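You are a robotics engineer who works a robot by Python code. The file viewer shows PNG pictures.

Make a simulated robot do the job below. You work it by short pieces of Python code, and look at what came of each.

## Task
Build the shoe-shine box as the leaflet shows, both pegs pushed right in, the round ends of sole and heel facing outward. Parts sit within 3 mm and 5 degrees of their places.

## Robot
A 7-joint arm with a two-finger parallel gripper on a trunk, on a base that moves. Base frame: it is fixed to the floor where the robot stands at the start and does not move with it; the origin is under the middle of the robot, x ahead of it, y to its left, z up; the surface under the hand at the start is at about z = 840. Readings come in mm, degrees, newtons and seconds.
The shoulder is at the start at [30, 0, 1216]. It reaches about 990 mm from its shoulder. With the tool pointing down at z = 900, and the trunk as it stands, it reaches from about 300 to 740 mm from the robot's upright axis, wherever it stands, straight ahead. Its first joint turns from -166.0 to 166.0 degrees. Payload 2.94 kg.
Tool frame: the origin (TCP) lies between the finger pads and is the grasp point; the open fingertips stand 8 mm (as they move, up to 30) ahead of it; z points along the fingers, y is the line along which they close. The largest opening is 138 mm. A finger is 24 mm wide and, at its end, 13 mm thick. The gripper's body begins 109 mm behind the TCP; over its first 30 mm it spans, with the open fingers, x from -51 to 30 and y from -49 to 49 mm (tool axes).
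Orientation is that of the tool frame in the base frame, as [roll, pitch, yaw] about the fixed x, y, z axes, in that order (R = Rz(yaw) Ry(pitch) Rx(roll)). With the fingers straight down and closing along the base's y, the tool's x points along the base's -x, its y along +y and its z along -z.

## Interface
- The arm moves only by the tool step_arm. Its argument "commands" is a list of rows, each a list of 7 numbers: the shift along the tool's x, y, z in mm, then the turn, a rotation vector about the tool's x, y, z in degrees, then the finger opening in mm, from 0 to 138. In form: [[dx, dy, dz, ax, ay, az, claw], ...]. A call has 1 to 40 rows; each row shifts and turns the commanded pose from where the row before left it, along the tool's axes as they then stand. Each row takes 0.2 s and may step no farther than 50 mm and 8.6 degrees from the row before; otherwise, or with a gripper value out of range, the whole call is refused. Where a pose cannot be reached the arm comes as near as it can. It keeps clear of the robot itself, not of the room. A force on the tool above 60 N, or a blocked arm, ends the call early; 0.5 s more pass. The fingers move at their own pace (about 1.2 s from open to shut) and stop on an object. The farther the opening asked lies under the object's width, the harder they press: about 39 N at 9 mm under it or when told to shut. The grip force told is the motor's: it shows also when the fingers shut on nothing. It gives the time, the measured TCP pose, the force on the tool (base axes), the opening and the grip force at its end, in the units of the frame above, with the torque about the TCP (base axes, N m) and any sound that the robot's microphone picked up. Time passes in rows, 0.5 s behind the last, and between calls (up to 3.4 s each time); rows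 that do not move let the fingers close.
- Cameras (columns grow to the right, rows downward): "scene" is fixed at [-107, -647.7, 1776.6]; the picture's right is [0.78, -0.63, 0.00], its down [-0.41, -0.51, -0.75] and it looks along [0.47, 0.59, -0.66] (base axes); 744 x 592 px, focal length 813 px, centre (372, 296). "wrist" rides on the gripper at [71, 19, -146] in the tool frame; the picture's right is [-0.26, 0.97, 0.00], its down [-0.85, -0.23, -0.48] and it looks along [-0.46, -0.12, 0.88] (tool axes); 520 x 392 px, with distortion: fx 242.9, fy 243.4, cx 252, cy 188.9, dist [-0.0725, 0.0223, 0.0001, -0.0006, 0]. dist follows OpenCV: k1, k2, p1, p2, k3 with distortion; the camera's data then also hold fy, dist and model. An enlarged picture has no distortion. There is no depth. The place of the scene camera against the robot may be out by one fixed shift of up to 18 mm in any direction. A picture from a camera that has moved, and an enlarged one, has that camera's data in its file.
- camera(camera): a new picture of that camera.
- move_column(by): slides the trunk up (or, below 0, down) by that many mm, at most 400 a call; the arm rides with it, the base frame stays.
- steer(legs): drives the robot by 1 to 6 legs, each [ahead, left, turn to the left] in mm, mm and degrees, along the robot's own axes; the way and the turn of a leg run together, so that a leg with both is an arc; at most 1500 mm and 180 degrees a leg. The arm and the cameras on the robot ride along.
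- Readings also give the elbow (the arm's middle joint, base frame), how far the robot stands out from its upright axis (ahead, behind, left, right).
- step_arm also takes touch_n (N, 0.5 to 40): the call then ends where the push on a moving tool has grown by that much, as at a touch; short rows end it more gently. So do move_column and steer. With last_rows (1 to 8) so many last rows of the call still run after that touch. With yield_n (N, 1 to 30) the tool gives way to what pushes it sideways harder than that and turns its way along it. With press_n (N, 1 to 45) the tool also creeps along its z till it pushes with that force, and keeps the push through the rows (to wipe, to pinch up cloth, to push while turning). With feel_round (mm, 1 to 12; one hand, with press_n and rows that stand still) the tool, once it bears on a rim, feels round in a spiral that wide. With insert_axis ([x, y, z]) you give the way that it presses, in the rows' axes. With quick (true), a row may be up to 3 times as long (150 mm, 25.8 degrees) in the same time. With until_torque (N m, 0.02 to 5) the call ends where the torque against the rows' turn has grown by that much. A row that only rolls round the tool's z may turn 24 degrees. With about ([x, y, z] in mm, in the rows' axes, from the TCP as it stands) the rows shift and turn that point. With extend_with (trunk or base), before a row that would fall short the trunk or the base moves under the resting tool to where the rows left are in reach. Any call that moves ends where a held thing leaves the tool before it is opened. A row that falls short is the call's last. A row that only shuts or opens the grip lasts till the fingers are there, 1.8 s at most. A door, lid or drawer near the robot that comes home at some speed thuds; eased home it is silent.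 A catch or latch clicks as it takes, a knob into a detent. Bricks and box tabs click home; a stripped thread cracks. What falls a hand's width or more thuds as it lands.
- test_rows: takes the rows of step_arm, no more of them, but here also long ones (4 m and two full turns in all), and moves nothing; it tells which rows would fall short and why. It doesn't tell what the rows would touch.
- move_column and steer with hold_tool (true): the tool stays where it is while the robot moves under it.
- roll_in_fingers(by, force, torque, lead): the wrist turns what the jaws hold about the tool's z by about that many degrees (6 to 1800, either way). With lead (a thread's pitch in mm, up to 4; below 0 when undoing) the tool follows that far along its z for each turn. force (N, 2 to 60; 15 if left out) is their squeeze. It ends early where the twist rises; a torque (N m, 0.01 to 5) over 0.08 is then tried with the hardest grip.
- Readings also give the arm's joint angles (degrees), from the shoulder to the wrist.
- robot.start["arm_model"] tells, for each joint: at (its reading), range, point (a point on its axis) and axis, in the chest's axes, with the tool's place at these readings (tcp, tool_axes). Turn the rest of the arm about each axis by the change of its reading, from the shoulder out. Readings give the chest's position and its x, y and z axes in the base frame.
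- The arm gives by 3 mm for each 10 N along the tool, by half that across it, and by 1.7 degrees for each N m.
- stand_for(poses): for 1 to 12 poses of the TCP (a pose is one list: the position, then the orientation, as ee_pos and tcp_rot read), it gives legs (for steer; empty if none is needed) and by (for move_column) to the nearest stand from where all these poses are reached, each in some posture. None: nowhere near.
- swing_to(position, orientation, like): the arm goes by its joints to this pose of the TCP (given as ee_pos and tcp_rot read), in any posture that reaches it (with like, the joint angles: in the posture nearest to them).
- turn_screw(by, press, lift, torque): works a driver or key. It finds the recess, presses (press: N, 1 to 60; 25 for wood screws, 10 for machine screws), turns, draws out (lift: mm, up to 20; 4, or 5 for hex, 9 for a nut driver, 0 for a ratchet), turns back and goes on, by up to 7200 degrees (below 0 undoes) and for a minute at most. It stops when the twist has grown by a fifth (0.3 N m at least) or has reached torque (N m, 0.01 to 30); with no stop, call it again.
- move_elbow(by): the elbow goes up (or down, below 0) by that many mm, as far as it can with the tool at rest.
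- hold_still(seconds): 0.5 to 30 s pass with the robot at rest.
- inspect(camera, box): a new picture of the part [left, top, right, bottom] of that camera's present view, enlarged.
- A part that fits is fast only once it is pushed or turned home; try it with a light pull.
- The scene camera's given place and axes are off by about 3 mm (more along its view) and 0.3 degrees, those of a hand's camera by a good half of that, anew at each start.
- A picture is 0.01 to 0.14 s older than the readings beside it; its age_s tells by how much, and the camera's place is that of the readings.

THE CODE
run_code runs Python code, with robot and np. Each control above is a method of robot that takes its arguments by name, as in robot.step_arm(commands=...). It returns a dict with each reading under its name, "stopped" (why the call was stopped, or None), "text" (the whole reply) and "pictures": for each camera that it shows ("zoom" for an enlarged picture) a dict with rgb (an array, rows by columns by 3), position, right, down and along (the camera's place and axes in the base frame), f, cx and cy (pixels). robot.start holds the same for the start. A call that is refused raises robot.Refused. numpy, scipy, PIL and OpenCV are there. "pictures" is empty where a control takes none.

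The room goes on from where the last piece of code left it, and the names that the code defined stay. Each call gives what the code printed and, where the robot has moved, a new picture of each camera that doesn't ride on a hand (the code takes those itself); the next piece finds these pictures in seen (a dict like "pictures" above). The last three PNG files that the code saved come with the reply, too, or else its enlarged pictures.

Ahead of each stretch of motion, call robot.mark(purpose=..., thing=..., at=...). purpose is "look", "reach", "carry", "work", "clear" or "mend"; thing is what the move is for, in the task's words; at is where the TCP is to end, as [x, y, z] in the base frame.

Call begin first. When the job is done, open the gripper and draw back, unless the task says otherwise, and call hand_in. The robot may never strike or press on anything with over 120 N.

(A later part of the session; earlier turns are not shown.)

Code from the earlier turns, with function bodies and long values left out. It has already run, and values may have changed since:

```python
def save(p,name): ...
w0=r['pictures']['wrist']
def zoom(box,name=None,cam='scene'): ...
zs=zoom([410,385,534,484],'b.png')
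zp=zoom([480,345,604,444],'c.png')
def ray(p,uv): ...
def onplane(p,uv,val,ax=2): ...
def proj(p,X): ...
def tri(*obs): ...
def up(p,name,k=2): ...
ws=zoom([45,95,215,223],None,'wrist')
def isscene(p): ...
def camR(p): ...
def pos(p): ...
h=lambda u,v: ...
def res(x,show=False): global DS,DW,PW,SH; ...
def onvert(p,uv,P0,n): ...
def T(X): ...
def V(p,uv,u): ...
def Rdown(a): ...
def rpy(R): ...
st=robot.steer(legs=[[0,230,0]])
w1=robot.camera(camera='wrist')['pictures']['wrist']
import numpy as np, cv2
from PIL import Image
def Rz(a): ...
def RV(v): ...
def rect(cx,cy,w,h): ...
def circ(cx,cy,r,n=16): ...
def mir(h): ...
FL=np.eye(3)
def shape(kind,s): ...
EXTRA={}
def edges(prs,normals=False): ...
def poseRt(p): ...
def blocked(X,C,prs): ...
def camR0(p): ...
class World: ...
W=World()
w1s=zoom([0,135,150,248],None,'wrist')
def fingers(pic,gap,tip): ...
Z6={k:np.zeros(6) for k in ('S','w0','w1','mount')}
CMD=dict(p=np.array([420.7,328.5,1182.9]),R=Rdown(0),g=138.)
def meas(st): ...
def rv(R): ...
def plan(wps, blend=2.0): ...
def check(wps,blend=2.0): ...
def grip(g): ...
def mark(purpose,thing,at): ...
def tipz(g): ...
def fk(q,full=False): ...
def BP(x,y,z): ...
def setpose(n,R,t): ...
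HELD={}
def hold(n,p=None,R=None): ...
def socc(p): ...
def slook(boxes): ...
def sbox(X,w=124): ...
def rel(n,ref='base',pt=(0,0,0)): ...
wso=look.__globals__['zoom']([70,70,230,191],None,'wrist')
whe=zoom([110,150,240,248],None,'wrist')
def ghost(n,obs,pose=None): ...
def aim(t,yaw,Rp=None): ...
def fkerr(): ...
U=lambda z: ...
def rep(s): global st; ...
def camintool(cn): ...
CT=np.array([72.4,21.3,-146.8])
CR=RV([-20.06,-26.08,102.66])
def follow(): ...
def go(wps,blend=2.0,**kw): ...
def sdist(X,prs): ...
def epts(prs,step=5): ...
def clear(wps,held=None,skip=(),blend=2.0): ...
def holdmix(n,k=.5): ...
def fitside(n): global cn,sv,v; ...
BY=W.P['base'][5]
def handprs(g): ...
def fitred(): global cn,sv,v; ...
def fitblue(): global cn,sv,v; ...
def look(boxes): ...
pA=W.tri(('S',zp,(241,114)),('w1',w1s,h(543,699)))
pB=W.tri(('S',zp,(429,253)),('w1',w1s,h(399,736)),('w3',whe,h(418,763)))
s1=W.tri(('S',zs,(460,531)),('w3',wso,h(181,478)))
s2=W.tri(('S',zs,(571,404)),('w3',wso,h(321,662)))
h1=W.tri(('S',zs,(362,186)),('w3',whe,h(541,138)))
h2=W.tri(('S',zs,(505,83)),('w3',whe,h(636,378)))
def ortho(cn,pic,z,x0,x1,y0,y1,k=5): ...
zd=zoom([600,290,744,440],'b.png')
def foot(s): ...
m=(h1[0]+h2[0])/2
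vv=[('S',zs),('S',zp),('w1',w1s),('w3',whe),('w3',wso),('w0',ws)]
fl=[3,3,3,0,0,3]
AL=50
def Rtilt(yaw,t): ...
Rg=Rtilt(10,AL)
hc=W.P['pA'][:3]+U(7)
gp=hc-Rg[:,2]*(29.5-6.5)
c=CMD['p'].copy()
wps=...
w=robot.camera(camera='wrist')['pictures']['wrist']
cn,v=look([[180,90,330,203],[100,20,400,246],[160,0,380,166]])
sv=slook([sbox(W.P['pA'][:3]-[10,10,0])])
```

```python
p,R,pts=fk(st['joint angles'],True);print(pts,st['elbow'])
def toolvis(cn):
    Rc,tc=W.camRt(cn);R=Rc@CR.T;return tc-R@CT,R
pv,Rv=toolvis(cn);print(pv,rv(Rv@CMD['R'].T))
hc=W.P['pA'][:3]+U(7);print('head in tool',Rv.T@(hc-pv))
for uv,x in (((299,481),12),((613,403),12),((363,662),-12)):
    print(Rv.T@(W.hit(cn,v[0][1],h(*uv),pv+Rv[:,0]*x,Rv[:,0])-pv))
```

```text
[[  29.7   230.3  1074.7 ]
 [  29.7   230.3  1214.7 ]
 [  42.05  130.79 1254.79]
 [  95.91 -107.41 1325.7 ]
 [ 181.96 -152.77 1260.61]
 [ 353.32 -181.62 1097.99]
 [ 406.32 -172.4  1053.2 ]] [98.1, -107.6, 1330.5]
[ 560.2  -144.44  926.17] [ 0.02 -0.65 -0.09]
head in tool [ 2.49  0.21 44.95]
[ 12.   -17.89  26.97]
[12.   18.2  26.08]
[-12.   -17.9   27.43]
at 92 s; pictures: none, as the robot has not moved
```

```python
gp=CMD['p']+CMD['R']@np.array([2.2,0,23])
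mark('reach','peg',gp)
go([(gp,None,26,10)],blend=1)
grip(0)
assert 11<st['finger_gap']<17
cn,v=look([[190,90,310,180],[100,20,400,246],[160,0,380,166]])
for _,q in v: q['occ'][0][2][:4]=[([rect(0,sg*(8+9),24,17)],-100,29,FL) for sg in (1,-1)]
W.fit(v,['pA','pB','block','tray2','heel'],{cn:[1,1,1,.3,.3,.3],'pA':[.3,.5,.3,.5,.3,0]},rngs=(2.5,2,1.5,1,.7),mean=Z6)
W.draw(*v[0],fn='a.png')
pv,Rv=toolvis(cn);hold('pA',pv,Rv);print(HELD, HELD['t']+7*HELD['R'][:,2])
def pegaim(side,dist,dx=0,dz=0,R=None):
    # head's underside at 'dist' outside the end's outer face; side=+1: left end
    g='g2' if side>0 else 'g1';Rg_,tg=poseRt(W.P[g]);hole=tg+Rg_@np.array([0,0,141.15]);out=Rz(BY)[:,1]*side
    if R is None:
        R=Rtilt(BY-90*side,0) @np.eye(3);R=Rtilt(BY+90*side,-(90-AL));a=R@HELD['R'][:,2]
        ax=np.cross(a,out);R=RV(np.degrees(ax))@R
    return hole+out*(6.95+dist)+Rz(BY)[:,0]*dx+U(dz)-R@HELD['t'],R
p1,R1=pegaim(1,44,0,4);print(p1,R1@HELD['R'][:,2])
def slerp(Ra,Rb,t): return RV(rv(Rb@Ra.T)*t)@Ra
R0=CMD['R']
wps=[(gp+U(32),None,None,10),(gp+[0,5,175],slerp(R0,R1,.22),None,36),(np.array([520,70,1125]),slerp(R0,R1,.6),None,38),(p1+[0,12,75],R1,None,38),(p1+[0,4,15],None,None,25),(p1,None,None,10)]
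clear(wps,'pA',skip=('block',))
```

```text
t 93.1 ee [575.6, -143.0, 909.7] fk [ 574.53 -142.53  908.08] err [-0.32 -0.74  0.21] [ 0.03 -0.2   0.  ] F [0.5, -0.4, -0.1] T [0.0, 0.04, -0.01] gap 27.5 0.0 stop None q [80.6, 70.8, 44.1, 90.7, 32.8, 14.2, -109.1] chest [-1.1, 231.5, 1215.9]
t 93.9 ee [575.4, -143.1, 909.6] fk [ 574.51 -142.99  907.96] err [-0.34 -1.2   0.09] [-0.04 -0.18 -0.07] F [-0.15, -0.24, -0.32] T [0.03, -0.01, 0.01] gap 15.9 38.8 stop None q [80.6, 70.8, 44.1, 90.7, 32.8, 14.1, -109.1] chest [-1.2, 231.5, 1215.8]
n 675 median px 0.32 inl 0.86
  w20 [ 0.77  1.26  0.38  0.09 -0.52  0.  ] +- [0.19 0.19 0.26 0.08 0.07 0.06]
  pA [ 592.82 -138.52  888.64   -0.1    -0.22    0.  ] +- [0.29 0.11 0.17 0.37 0.3  0.  ]
{'n': 'pA', 'R': array([[-0.63, -0.11, -0.77],
       [-0.17,  0.99,  0.  ],
       [ 0.76,  0.13, -0.64]]), 't': array([ 5.32,  0.16, 26.94])} [-0.08  0.17 22.49]
[ 433.06  269.35 1030.01] [-0.06  1.   -0.  ]
25 rows every row is in reach | 1tray2 3tray2 4tray2 8tray2 12tray2 17tray2 22tray2 28pB 33pB 40pB 48pB 53pB 63pB 76pB 91pB 99blue 103blue 99blue 96blue 90blue 84g1 81g1 76blue 74blue 74g1 73g1 76g1 78blue 79blue 78blue 77blue 76blue 73blue 66g2 58g2 55g2 54g2 57g2 59g2 56g2 54g2 46g2 39g2 28g2 18g2 13g2 11g2 10g2 7blue 6blue 5blue
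at 94 s; pictures: scene, a.png
```

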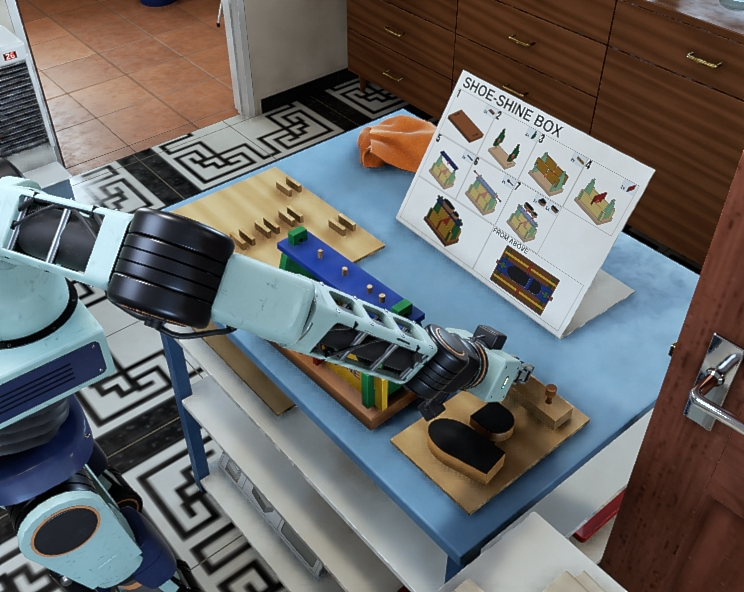

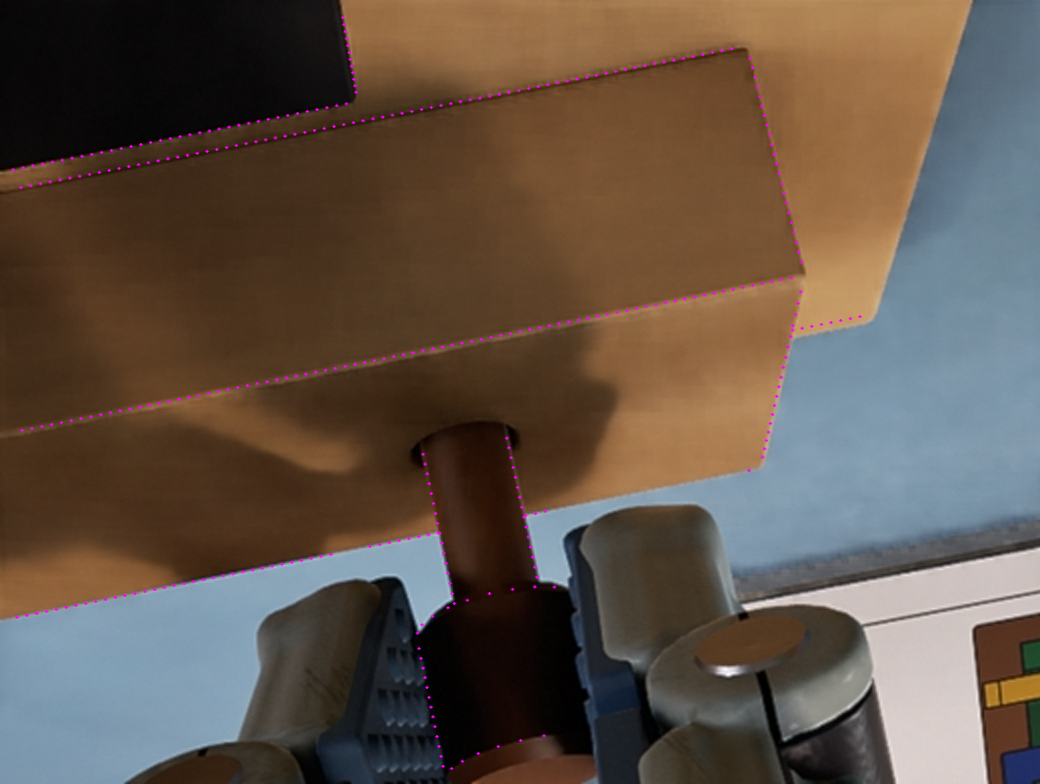

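```python
p1,R1=pegaim(1,48,0,4)
wps=[(gp+U(38),None,None,11),(gp+[0,5,160],slerp(R0,R1,.22),None,36),(np.array([520,70,1105]),slerp(R0,R1,.6),None,38),(p1+[0,8,62],R1,None,38),(p1+[0,4,15],None,None,25),(p1,None,None,10)]
clear(wps,'pA',skip=('block',))
mark('carry','peg',p1)
go(wps);follow()
w=robot.camera(camera='wrist')['pictures']['wrist']; up(w,'c.png',1.5)
cn,v=look([[190,90,310,180],[100,0,400,226]])
sv=slook([sbox(BP(0,130,135))])
W.draw(*v[0],fn='a.png');W.draw(*sv[0],fn='b.png',k=1.2)
```

```text
25 rows every row is in reach | 1tray2 3tray2 4tray2 8tray2 12tray2 17tray2 22tray2 27pB 31pB 37pB 44pB 49pB 56pB 67pB 80pB 94blue 97blue 91blue 87blue 79blue 74blue 70g1 68blue 64blue 63blue 62blue 62blue 62blue 62blue 61blue 60blue 59blue 58blue 58blue 47g2 40g2 39g2 40g2 45g2 43g2 44g2 39g2 36g2 27g2 19g2 16g2 14blue 11blue 7blue 6blue 5blue
t 99.4 ee [431.8, 272.0, 1031.3] fk [ 432.46  272.32 1029.11] err [-0.36 -1.02 -0.9 ] [ 0.04 -0.08  0.01] F [-0.1, -0.1, 0.1] T [0.01, -0.03, -0.02] gap 15.9 38.6 stop None q [-17.4, 32.0, 13.7, 113.3, -46.8, 66.0, -31.5] chest [-1.2, 231.5, 1215.8]
at 99 s; pictures: scene, c.png, a.png, b.png
```

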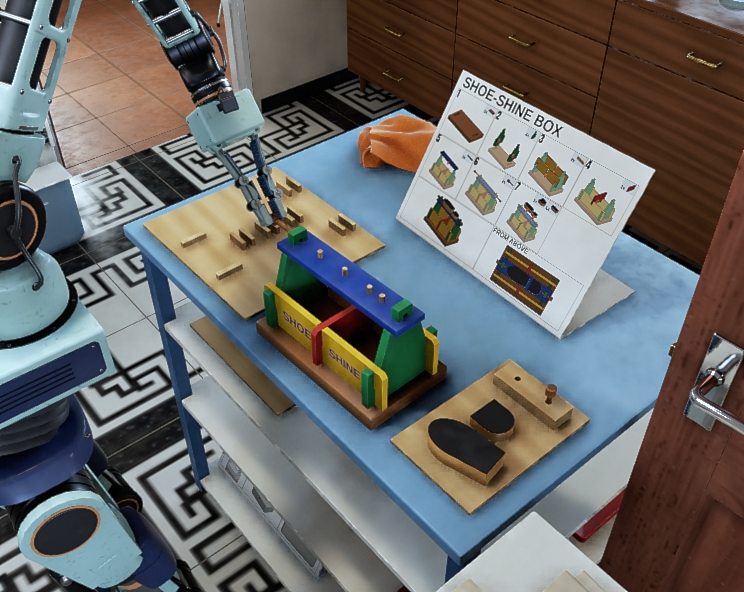

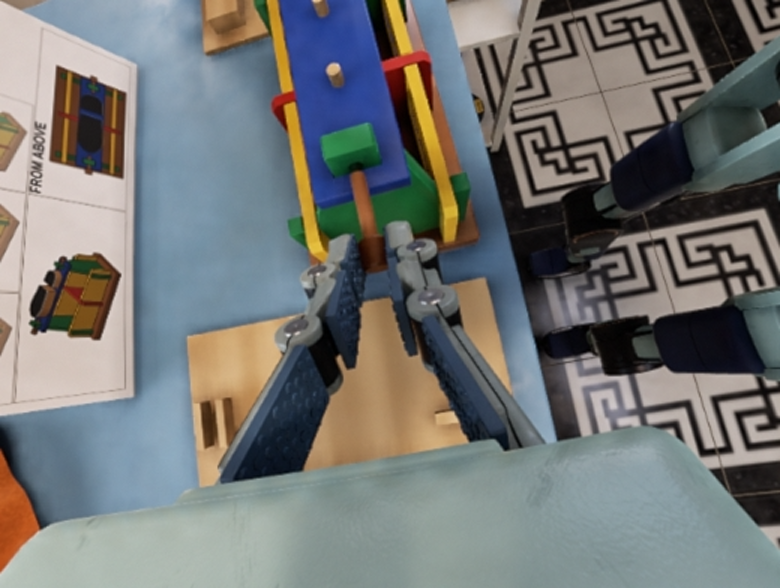

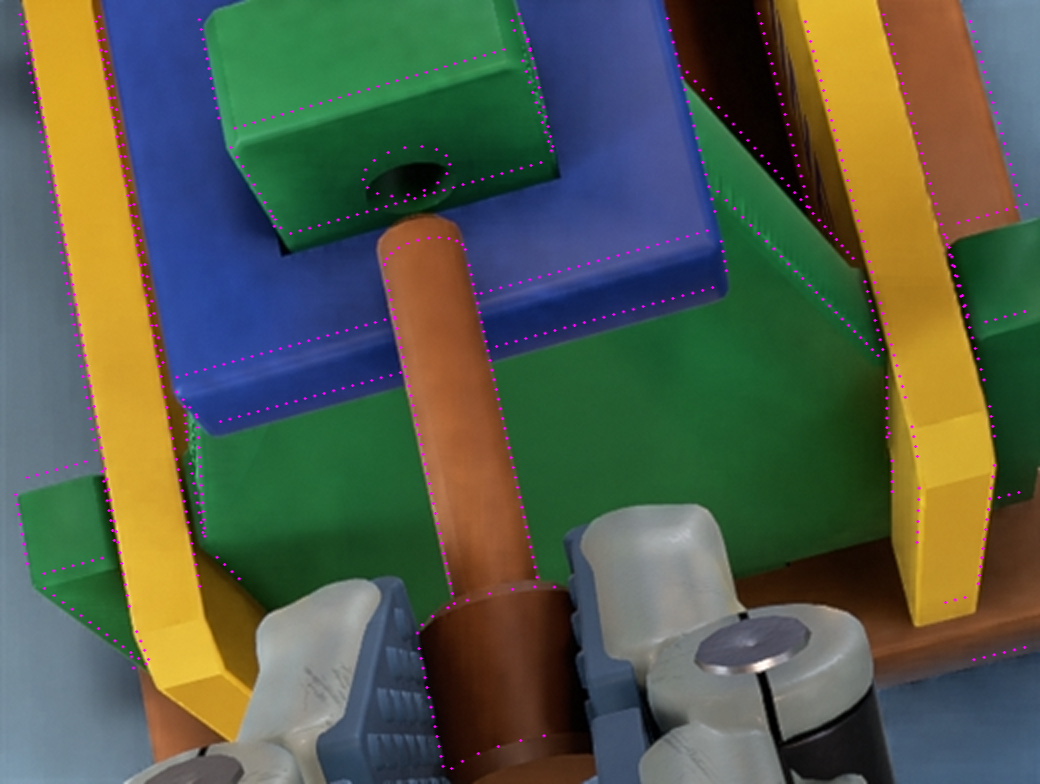

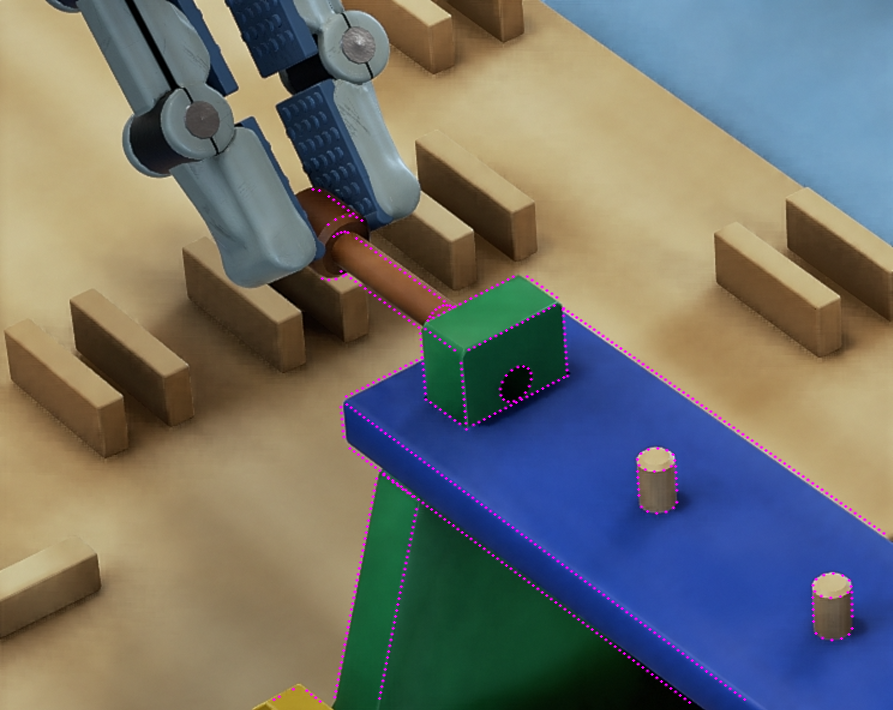

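```python
W.P['_peg'][3]=37.3
def fitpeg(n,side,first=False):
    global cn,v,sv
    cn,v=look([[190,90,310,180],[200,75,287,141],[100,0,400,226],[170,0,330,121]])
    tight=[([rect(0,sg*(8+8),24,15)],-100,28.5,FL) for sg in (1,-1)]+[([rect(0,sg*(8+14),34,24)],-100,5,FL) for sg in (1,-1)]
    for _,q in v: q['occ'][0][2][:4]=tight
    sv=slook([sbox(BP(0,130*side,135)),sbox(BP(0,135*side,138)),sbox(BP(0,-115*side,100))])
    for _,q in sv: q['occ'][0][2][:2]=tight
    box=['base','g1','g2','y1','y2','red','blue']
    W.fit(v,box,{cn:[1.5,1.5,1.5,.4,.4,.4]},rngs=(3,3,2,1),quiet=True)
    setpose(n,toolvis(cn)[1]@HV['R'],toolvis(cn)[0]+toolvis(cn)[1]@HV['t'])
    W.fit(v+sv,box+[n],{cn:[1.5,1.5,1.5,.4,.4,.4],n:[1,1,1,2,2,0],'_peg':[0,0,.1,1*first]},rngs=(1.5,1,.7),mean=Z6)
    g='g2' if side>0 else 'g1'
    print('head',rel(n),'tip',rel(n,pt=(0,0,-38)),'hole',rel(g,pt=(-6.95*side,0,141.15)),'blue top',rel('blue',pt=(0,133.5*side,0)))
    W.draw(*v[1],fn='a.png');W.draw(*sv[0],fn='b.png',k=1.2)
HV=dict(HELD)
fitpeg('pA',1,True)
pv,Rv=toolvis(cn);hold('pA',pv,Rv);print(HELD['t'],HELD['R'][:,2],HV['t'],HV['R'][:,2])
```

```text
n 3876 median px 0.32 inl 0.88
  w22 [ 0.56 -1.65 -0.12 -0.14  0.1  -0.04] +- [0.09 0.16 0.18 0.05 0.03 0.03]
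  pA [ 433.57  249.97 1013.06  -16.26   88.24   83.58] +- [0.08 0.13 0.13 0.23 0.42 0.  ]
  _peg [ 7.82 13.36  4.01 38.33] +- [0.   0.   0.03 0.2 ]
head [ -0.36 167.72 145.67] tip [ -0.02 129.72 145.48] hole [  0.13 121.84 141.21] blue top [  0.41 133.72 136.67]
[ 5.46  0.35 25.26] [-0.77  0.01 -0.64] [ 5.32  0.16 26.94] [-0.77  0.   -0.64]
at 99 s; pictures: a.png, b.png
```

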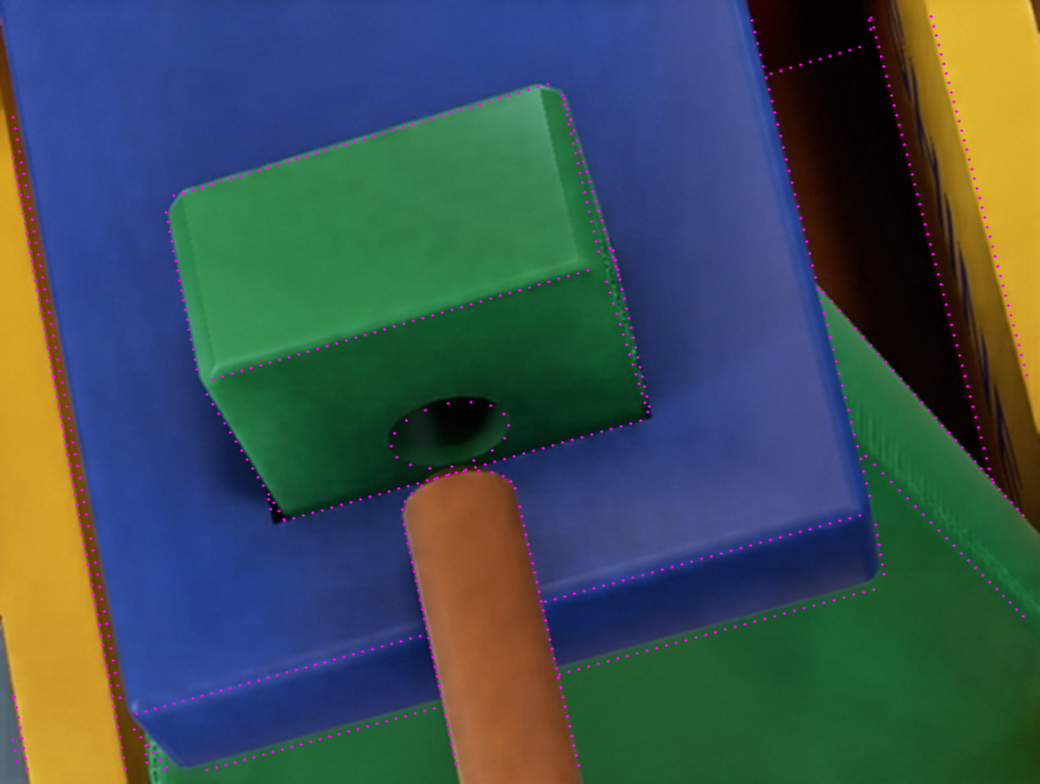

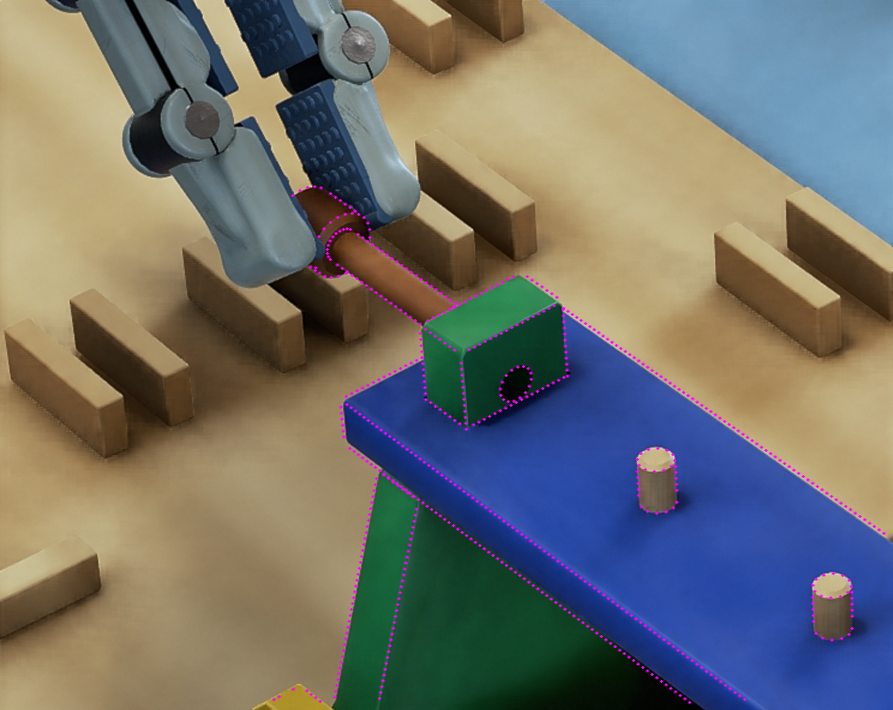

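```python
HV=dict(HELD)
RB=Rz(BY)
d=np.array([.13,124.2,141.45])-rel('pA',pt=(0,0,-38))
mark('carry','peg',CMD['p']+RB@d)
go([(CMD['p']+RB@d,None,None,3)],blend=.5,touch_n=4)
fitpeg('pA',1)
```

```text
t 100.3 ee [432.7, 268.3, 1027.4] fk [ 432.21  267.73 1024.58] err [-1.1  -0.11 -1.39] [0.05 0.   0.03] F [0.3, 1.3, -0.5] T [-0.03, 0.0, 0.0] gap 15.9 38.9 stop None q [-17.1, 32.3, 13.4, 113.8, -47.3, 65.2, -31.3] chest [-1.1, 231.5, 1215.8]
n 3864 median px 0.37 inl 0.86
  w23 [ 0.79 -1.65 -0.11 -0.25  0.06 -0.08] +- [0.08 0.15 0.19 0.05 0.03 0.03]
  pA [ 433.51  245.26 1009.24  -16.28   87.97   83.59] +- [0.08 0.11 0.14 0.23 0.41 0.  ]
  _peg [ 7.82 13.36  4.02 38.33] +- [0.   0.   0.03 0.  ]
head [ -0.71 163.01 141.84] tip [ -0.34 125.02 141.49] hole [  0.13 121.84 141.21] blue top [  0.41 133.72 136.67]
at 100 s; pictures: scene, a.png, b.png
```

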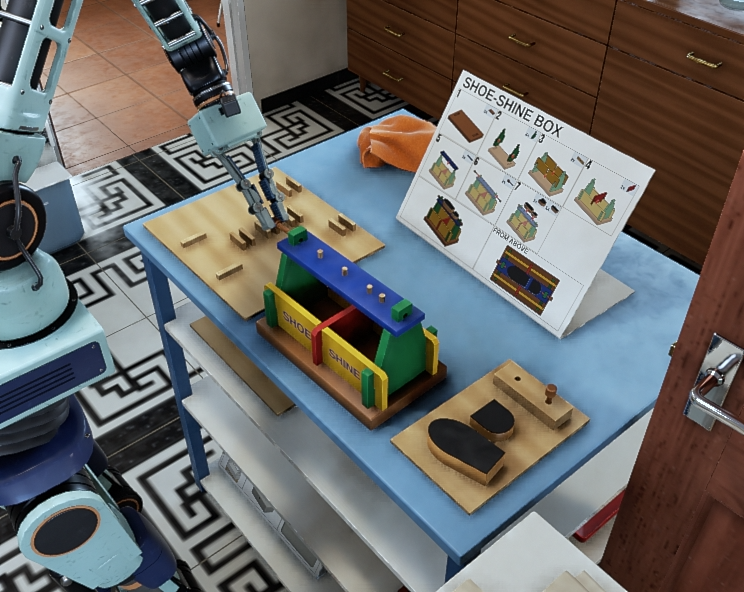

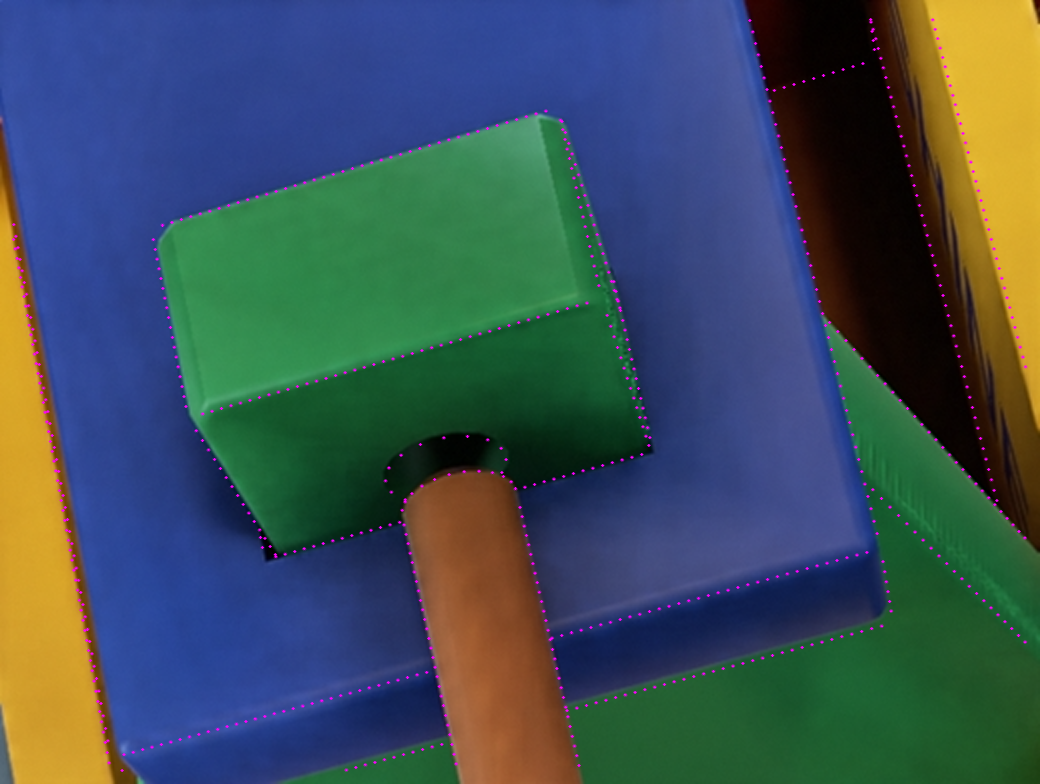

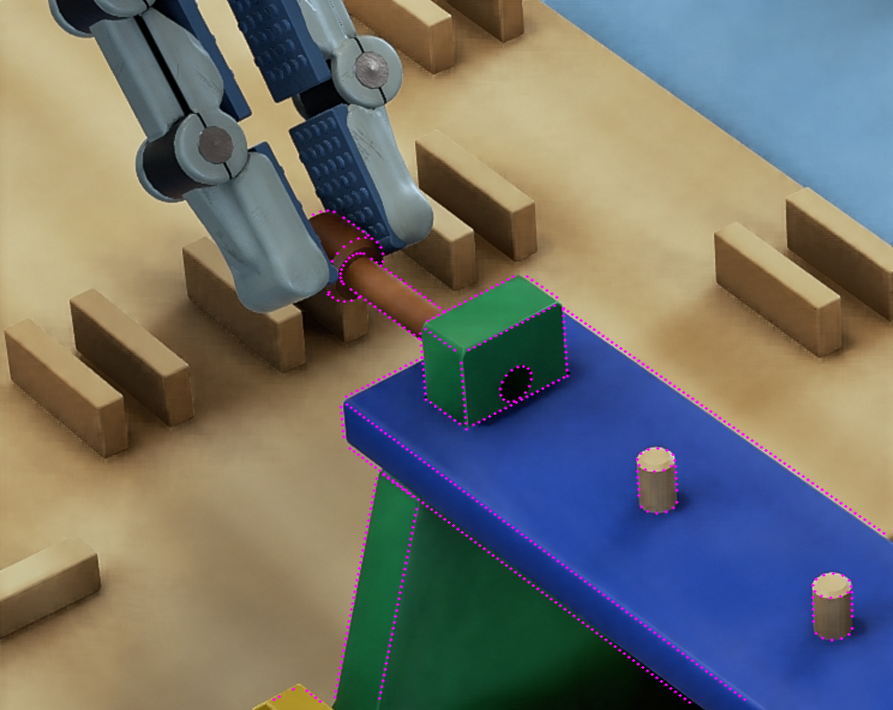

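```python
c=CMD['p'].copy();e=c+RB@[.7,-31,-.3]
mark('work','peg',e)
go([(c+RB@[.45,-1.8,0],None,None,1.8),(c+RB@[.5,-7,0],None,None,1.8),(c+RB@[.7,-25,-.3],None,None,3),(e,None,None,1.5)],blend=.3,touch_n=5)
fitpeg('pA',1)
```

```text
t 103.6 ee [435.1, 237.5, 1025.7] fk [ 435.    236.83 1024.9 ] err [-0.91 -0.12 -0.77] [ 0.1  -0.01  0.03] F [-0.3, 0.7, -0.1] T [0.01, -0.02, 0.03] gap 15.9 38.7 stop None q [-14.4, 30.9, 11.9, 116.1, -49.1, 62.5, -33.0] chest [-1.2, 231.6, 1215.8]
n 2773 median px 0.63 inl 0.84
  w24 [ 0.19  2.37 -0.9  -0.48  0.01  0.  ] +- [0.09 0.14 0.22 0.06 0.03 0.03]
  pA [ 435.9   217.87 1009.63  -16.22   88.29   83.65] +- [0.1  0.1  0.2  0.29 0.4  0.  ]
  _peg [ 7.82 13.36  3.96 38.33] +- [0.   0.   0.05 0.  ]
head [ -0.   135.53 142.24] tip [  0.37  97.53 142.09] hole [  0.13 121.84 141.21] blue top [  0.41 133.72 136.67]
at 104 s; pictures: scene, a.png, b.png
```

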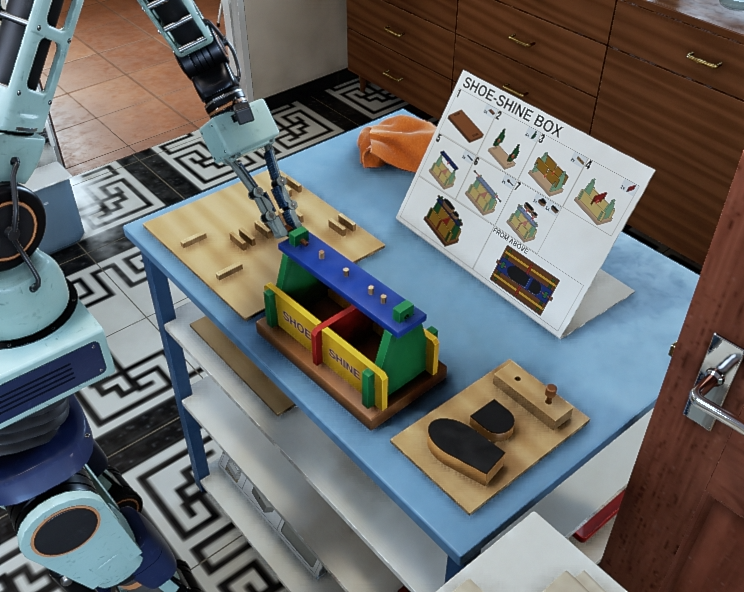

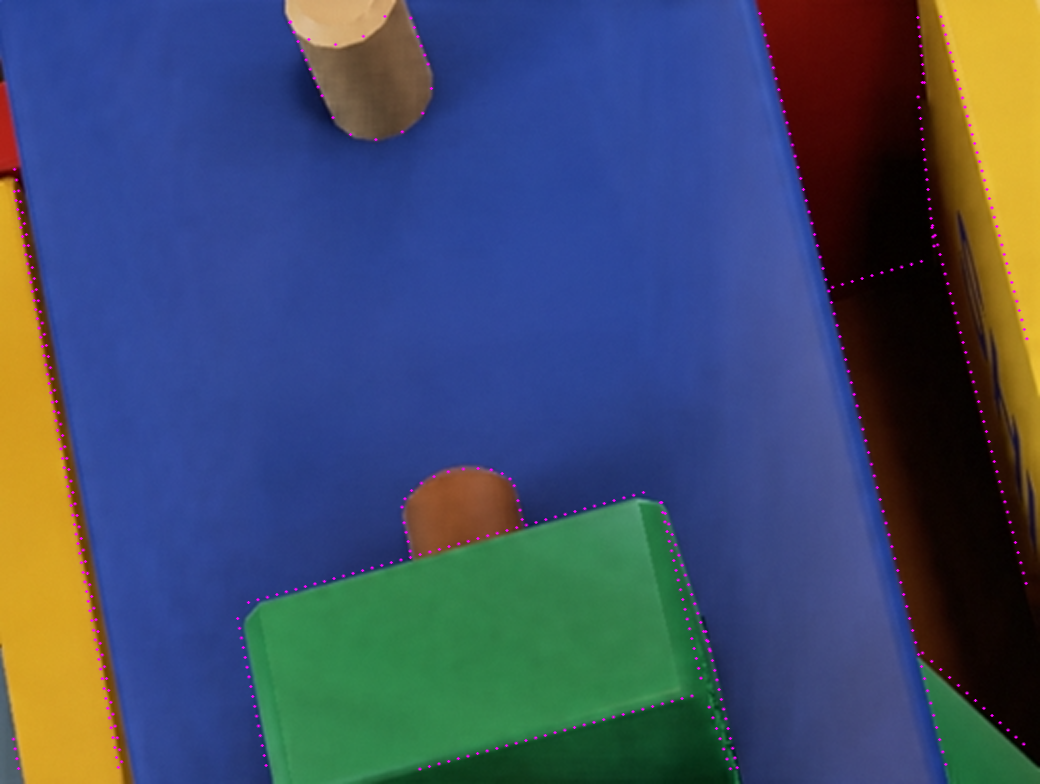

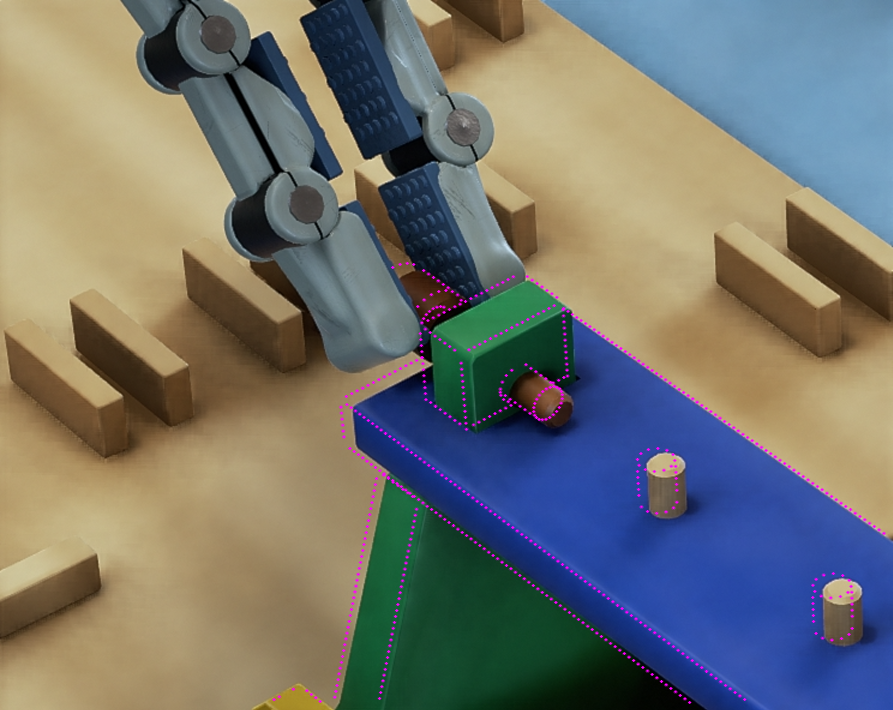

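```python
PB={k:W.P[k].copy() for k in ['base','g1','g2','y1','y2','red','blue']}
def fitall(n,side,cn,v,sv,lean):
    box=['base','g1','g2','y1','y2','red','blue']
    for k in PB: W.P[k]=PB[k].copy()
    W.P['blue'][:3]+=RB@[0,lean,0];W.P['g1'][4]-=np.degrees(lean/130);W.P['g2'][4]-=np.degrees(lean/130)
    fr={'blue':[.5,2,.5,.3,.3,.2],'g1':[.3,.5,.3,.2,1,.2],'g2':[.3,.5,.3,.2,1,.2],'y1':[.2,1,0,0,0,0],'y2':[.2,1,0,0,0,0],'red':[.2,1,0,0,0,.3],'base':[.3,.5,0,0,0,.1]}
    W.fit(sv,box,fr,rngs=(2,1.5,1),quiet=True)
    W.fit(v,box,{cn:[1.5,1.5,1.5,.4,.4,.4]},rngs=(3,3,2,1),quiet=True)
    setpose(n,toolvis(cn)[1]@HV['R'],toolvis(cn)[0]+toolvis(cn)[1]@HV['t'])
    fr.update({cn:[1.5,1.5,1.5,.4,.4,.4],n:[1,1,1,1,1,0]})
    W.fit(v+sv,box+[n],fr,rngs=(1.5,1,.7),mean=Z6)
    g='g2' if side>0 else 'g1'
    print('head',rel(n),'tip',rel(n,pt=(0,0,-38)),'hole',rel(g,pt=(-6.95*side,0,141.15)),'blue top',rel('blue',pt=(0,133.5*side,0)))
W.P[cn]=W.P['w23'].copy()
fitall('pA',1,cn,v,sv,-3)
zz=zoom([205,125,292,191],None,'wrist');zz['occ']=v[0][1]['occ']
im=np.clip((zz['rgb']/255.)**.6*255,0,255).astype(np.uint8);up({'rgb':im},'a.png');W.draw(cn,zz,fn='c.png');W.draw(*sv[0],fn='b.png',k=1.2)
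```

```text
n 3519 median px 0.28 inl 0.92
  blue [ 445.02   79.84 1004.37    0.07   -0.04    3.6 ] +- [0.09 0.12 0.13 0.05 0.12 0.03]
  g1 [451.51 -31.8  867.75  -0.09   1.   -86.38] +- [0.15 0.17 0.18 0.08 0.08 0.08]
  g2 [437.34 196.71 867.93   0.03   0.99 -86.33] +- [0.16 0.27 0.14 0.07 0.12 0.15]
  y1 [392.81  79.5  868.38   0.02   0.     3.75] +- [0.06 0.24 0.   0.   0.   0.  ]
  y2 [496.26  85.26 868.25   0.02  -0.1    3.6 ] +- [0.08 0.12 0.   0.   0.   0.  ]
  red [444.54  82.7  868.28  -0.08   0.14 -86.05] +- [0.12 0.14 0.   0.   0.   0.17]
  base [444.04  82.59 867.39   0.     0.     3.52] +- [0.12 0.19 0.   0.   0.   0.07]
  w24 [ 0.65 -1.93  0.17 -0.09  0.09  0.01] +- [0.23 0.31 0.28 0.07 0.05 0.03]
  pA [ 436.24  214.45 1009.57  -16.23   87.96   83.6 ] +- [0.12 0.15 0.2  0.26 0.34 0.  ]
head [  0.32 132.09 142.18] tip [  0.67  94.1  141.81] hole [  0.23 118.83 141.79] blue top [  0.63 130.7  137.13]
at 104 s; pictures: a.png, c.png, b.png
```

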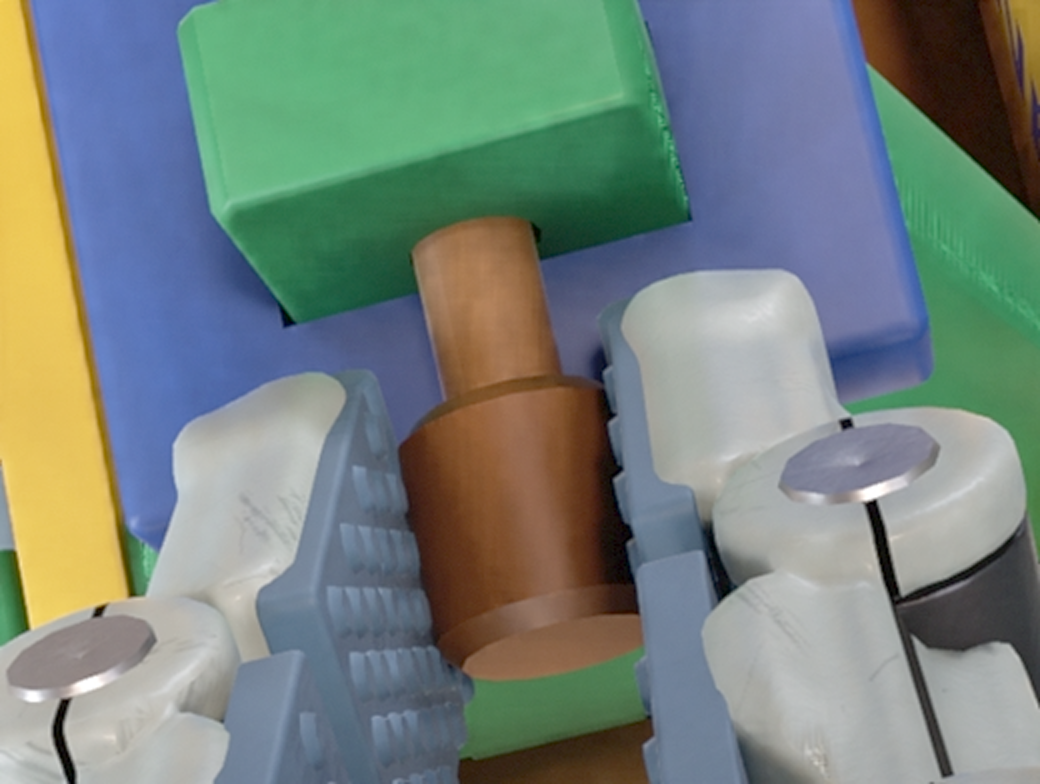

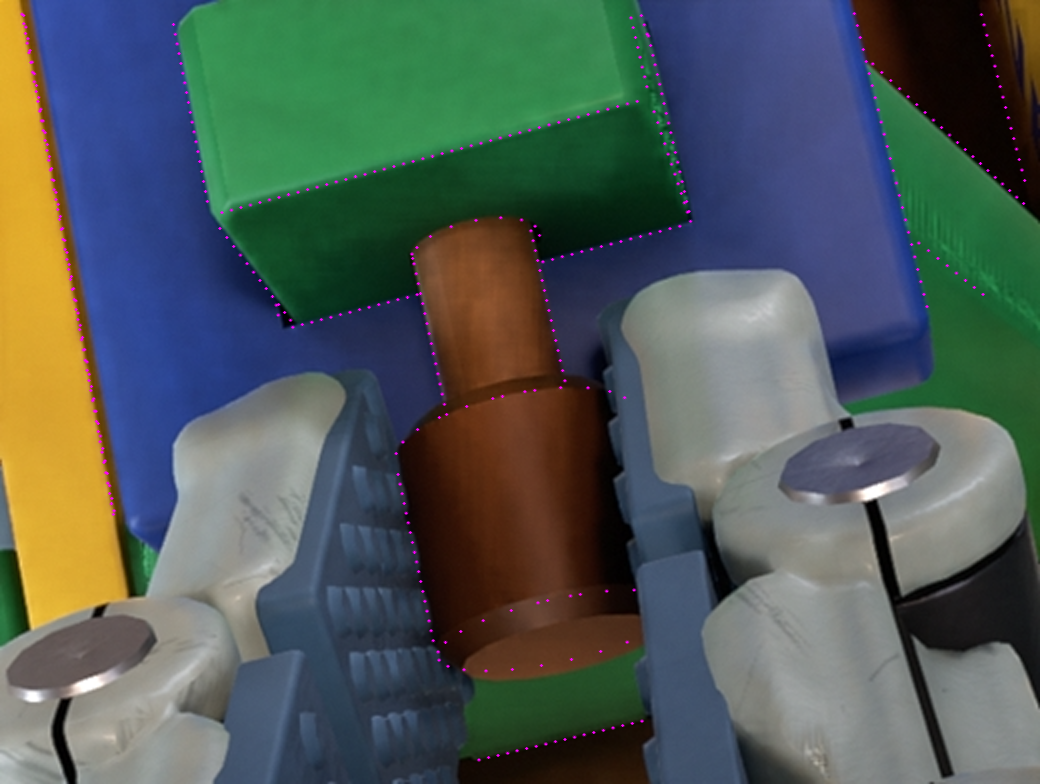

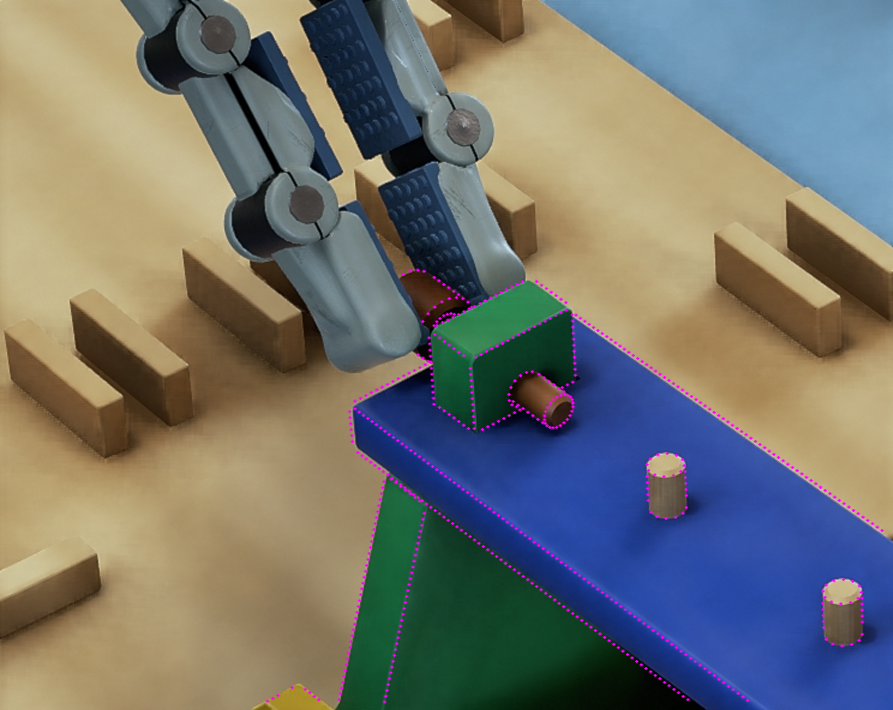

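```python
zl=zoom([470,230,580,318])
srcp=np.float32([(253,99),(607,338),(475,578),(135,328)])
k=4;L_,W_=279.5,159.5
dst=np.float32([(-L_/2,-W_/2),(L_/2,-W_/2),(L_/2,W_/2),(-L_/2,W_/2)])*k+[700,360]
Hm=cv2.getPerspectiveTransform(srcp,np.float32(dst));lf=cv2.warpPerspective(zl['rgb'],Hm,(1400,720),flags=cv2.INTER_CUBIC)
lf=np.clip((lf/255.)**.7*255,0,255).astype(np.uint8);Image.fromarray(lf).save('a.png')
```

```text
at 104 s; pictures: a.png
```

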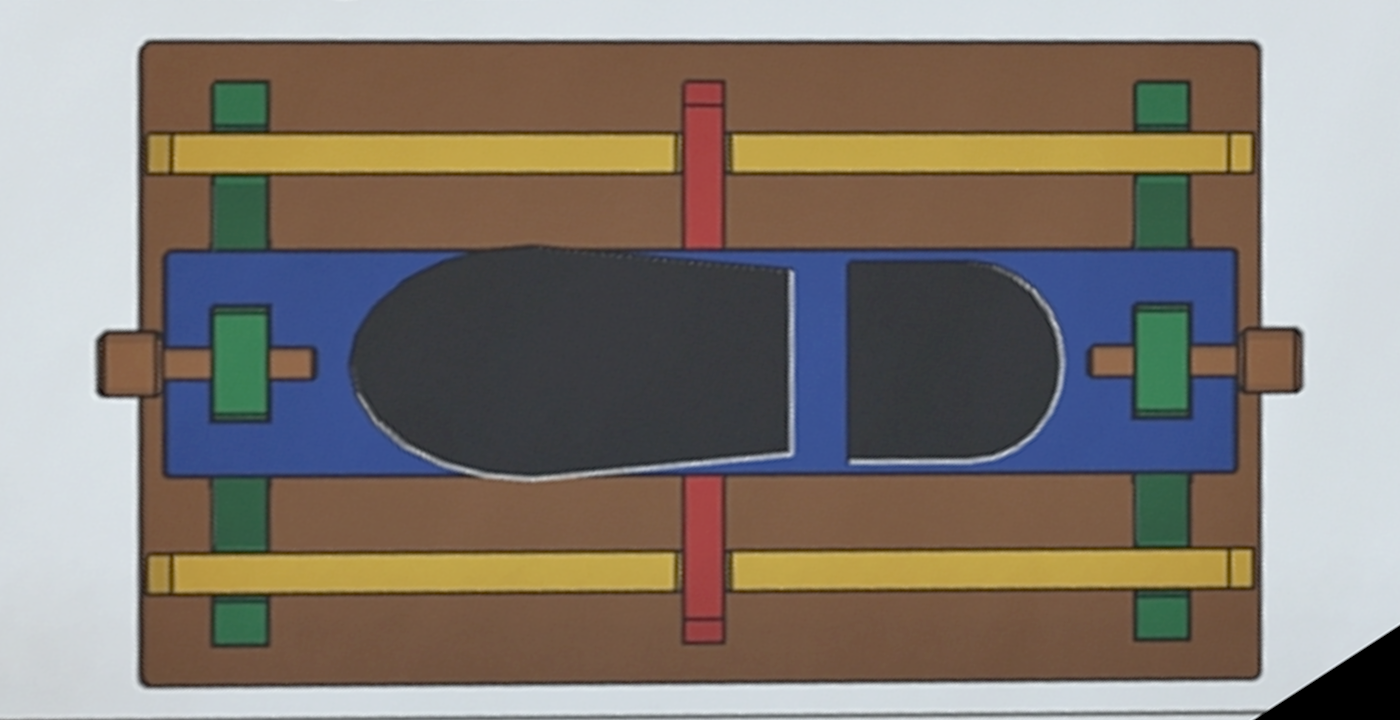

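```python
c=CMD['p'].copy()
mark('clear','peg',c-CMD['R'][:,2]*35)
grip(30)
cn,v=look([[190,90,310,180],[200,75,287,141],[100,0,400,226],[205,125,292,191]])
sv=slook([sbox(BP(0,130,135)),sbox(BP(0,135,138)),sbox(BP(0,-115,100))])
HVs=dict(HV);HV['t']=HV['t']+HV['R'][:,2]*2
fitall('pA',1,cn,v,sv,-1)
W.draw(*v[3],fn='a.png');W.draw(*sv[0],fn='b.png',k=1.2)
```

```text
t 104.4 ee [435.1, 237.4, 1025.8] fk [ 435.    236.83 1024.9 ] err [-0.91 -0.12 -0.77] [ 0.1  -0.01  0.03] F [0.05, 0.22, -0.01] T [-0.02, 0.0, -0.04] gap 29.5 0.1 stop None q [-14.4, 30.9, 11.9, 116.1, -49.1, 62.5, -33.0] chest [-1.2, 231.5, 1215.8]
n 3233 median px 0.27 inl 0.92
  blue [ 444.77   82.36 1004.24    0.02   -0.      3.55] +- [0.11 0.14 0.15 0.05 0.11 0.03]
  g1 [451.51 -31.8  867.66  -0.07  -0.15 -86.4 ] +- [0.18 0.2  0.22 0.09 0.08 0.08]
  g2 [437.39 196.74 867.83   0.06  -0.13 -86.29] +- [0.15 0.21 0.15 0.08 0.1  0.12]
  y1 [392.79  79.68 868.38   0.02   0.     3.75] +- [0.06 0.28 0.   0.   0.   0.  ]
  y2 [496.19  85.35 868.25   0.02  -0.1    3.6 ] +- [0.08 0.13 0.   0.   0.   0.  ]
  red [444.56  82.68 868.28  -0.08   0.14 -86.09] +- [0.15 0.15 0.   0.   0.   0.25]
  base [444.02  82.46 867.39   0.     0.     3.51] +- [0.15 0.17 0.   0.   0.   0.09]
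  w25 [ 0.64 -2.    0.06 -0.08  0.08 -0.02] +- [0.26 0.36 0.27 0.08 0.06 0.04]
  pA [ 435.53  217.22 1008.22  -16.81   89.4    83.49] +- [0.11 0.16 0.18 0.19 0.28 0.  ]
head [ -0.22 135.02 140.83] tip [  0.19  97.03 141.47] hole [  0.19 121.73 141.57] blue top [  0.64 133.35 136.9 ]
at 105 s; pictures: scene, a.png, b.png
```

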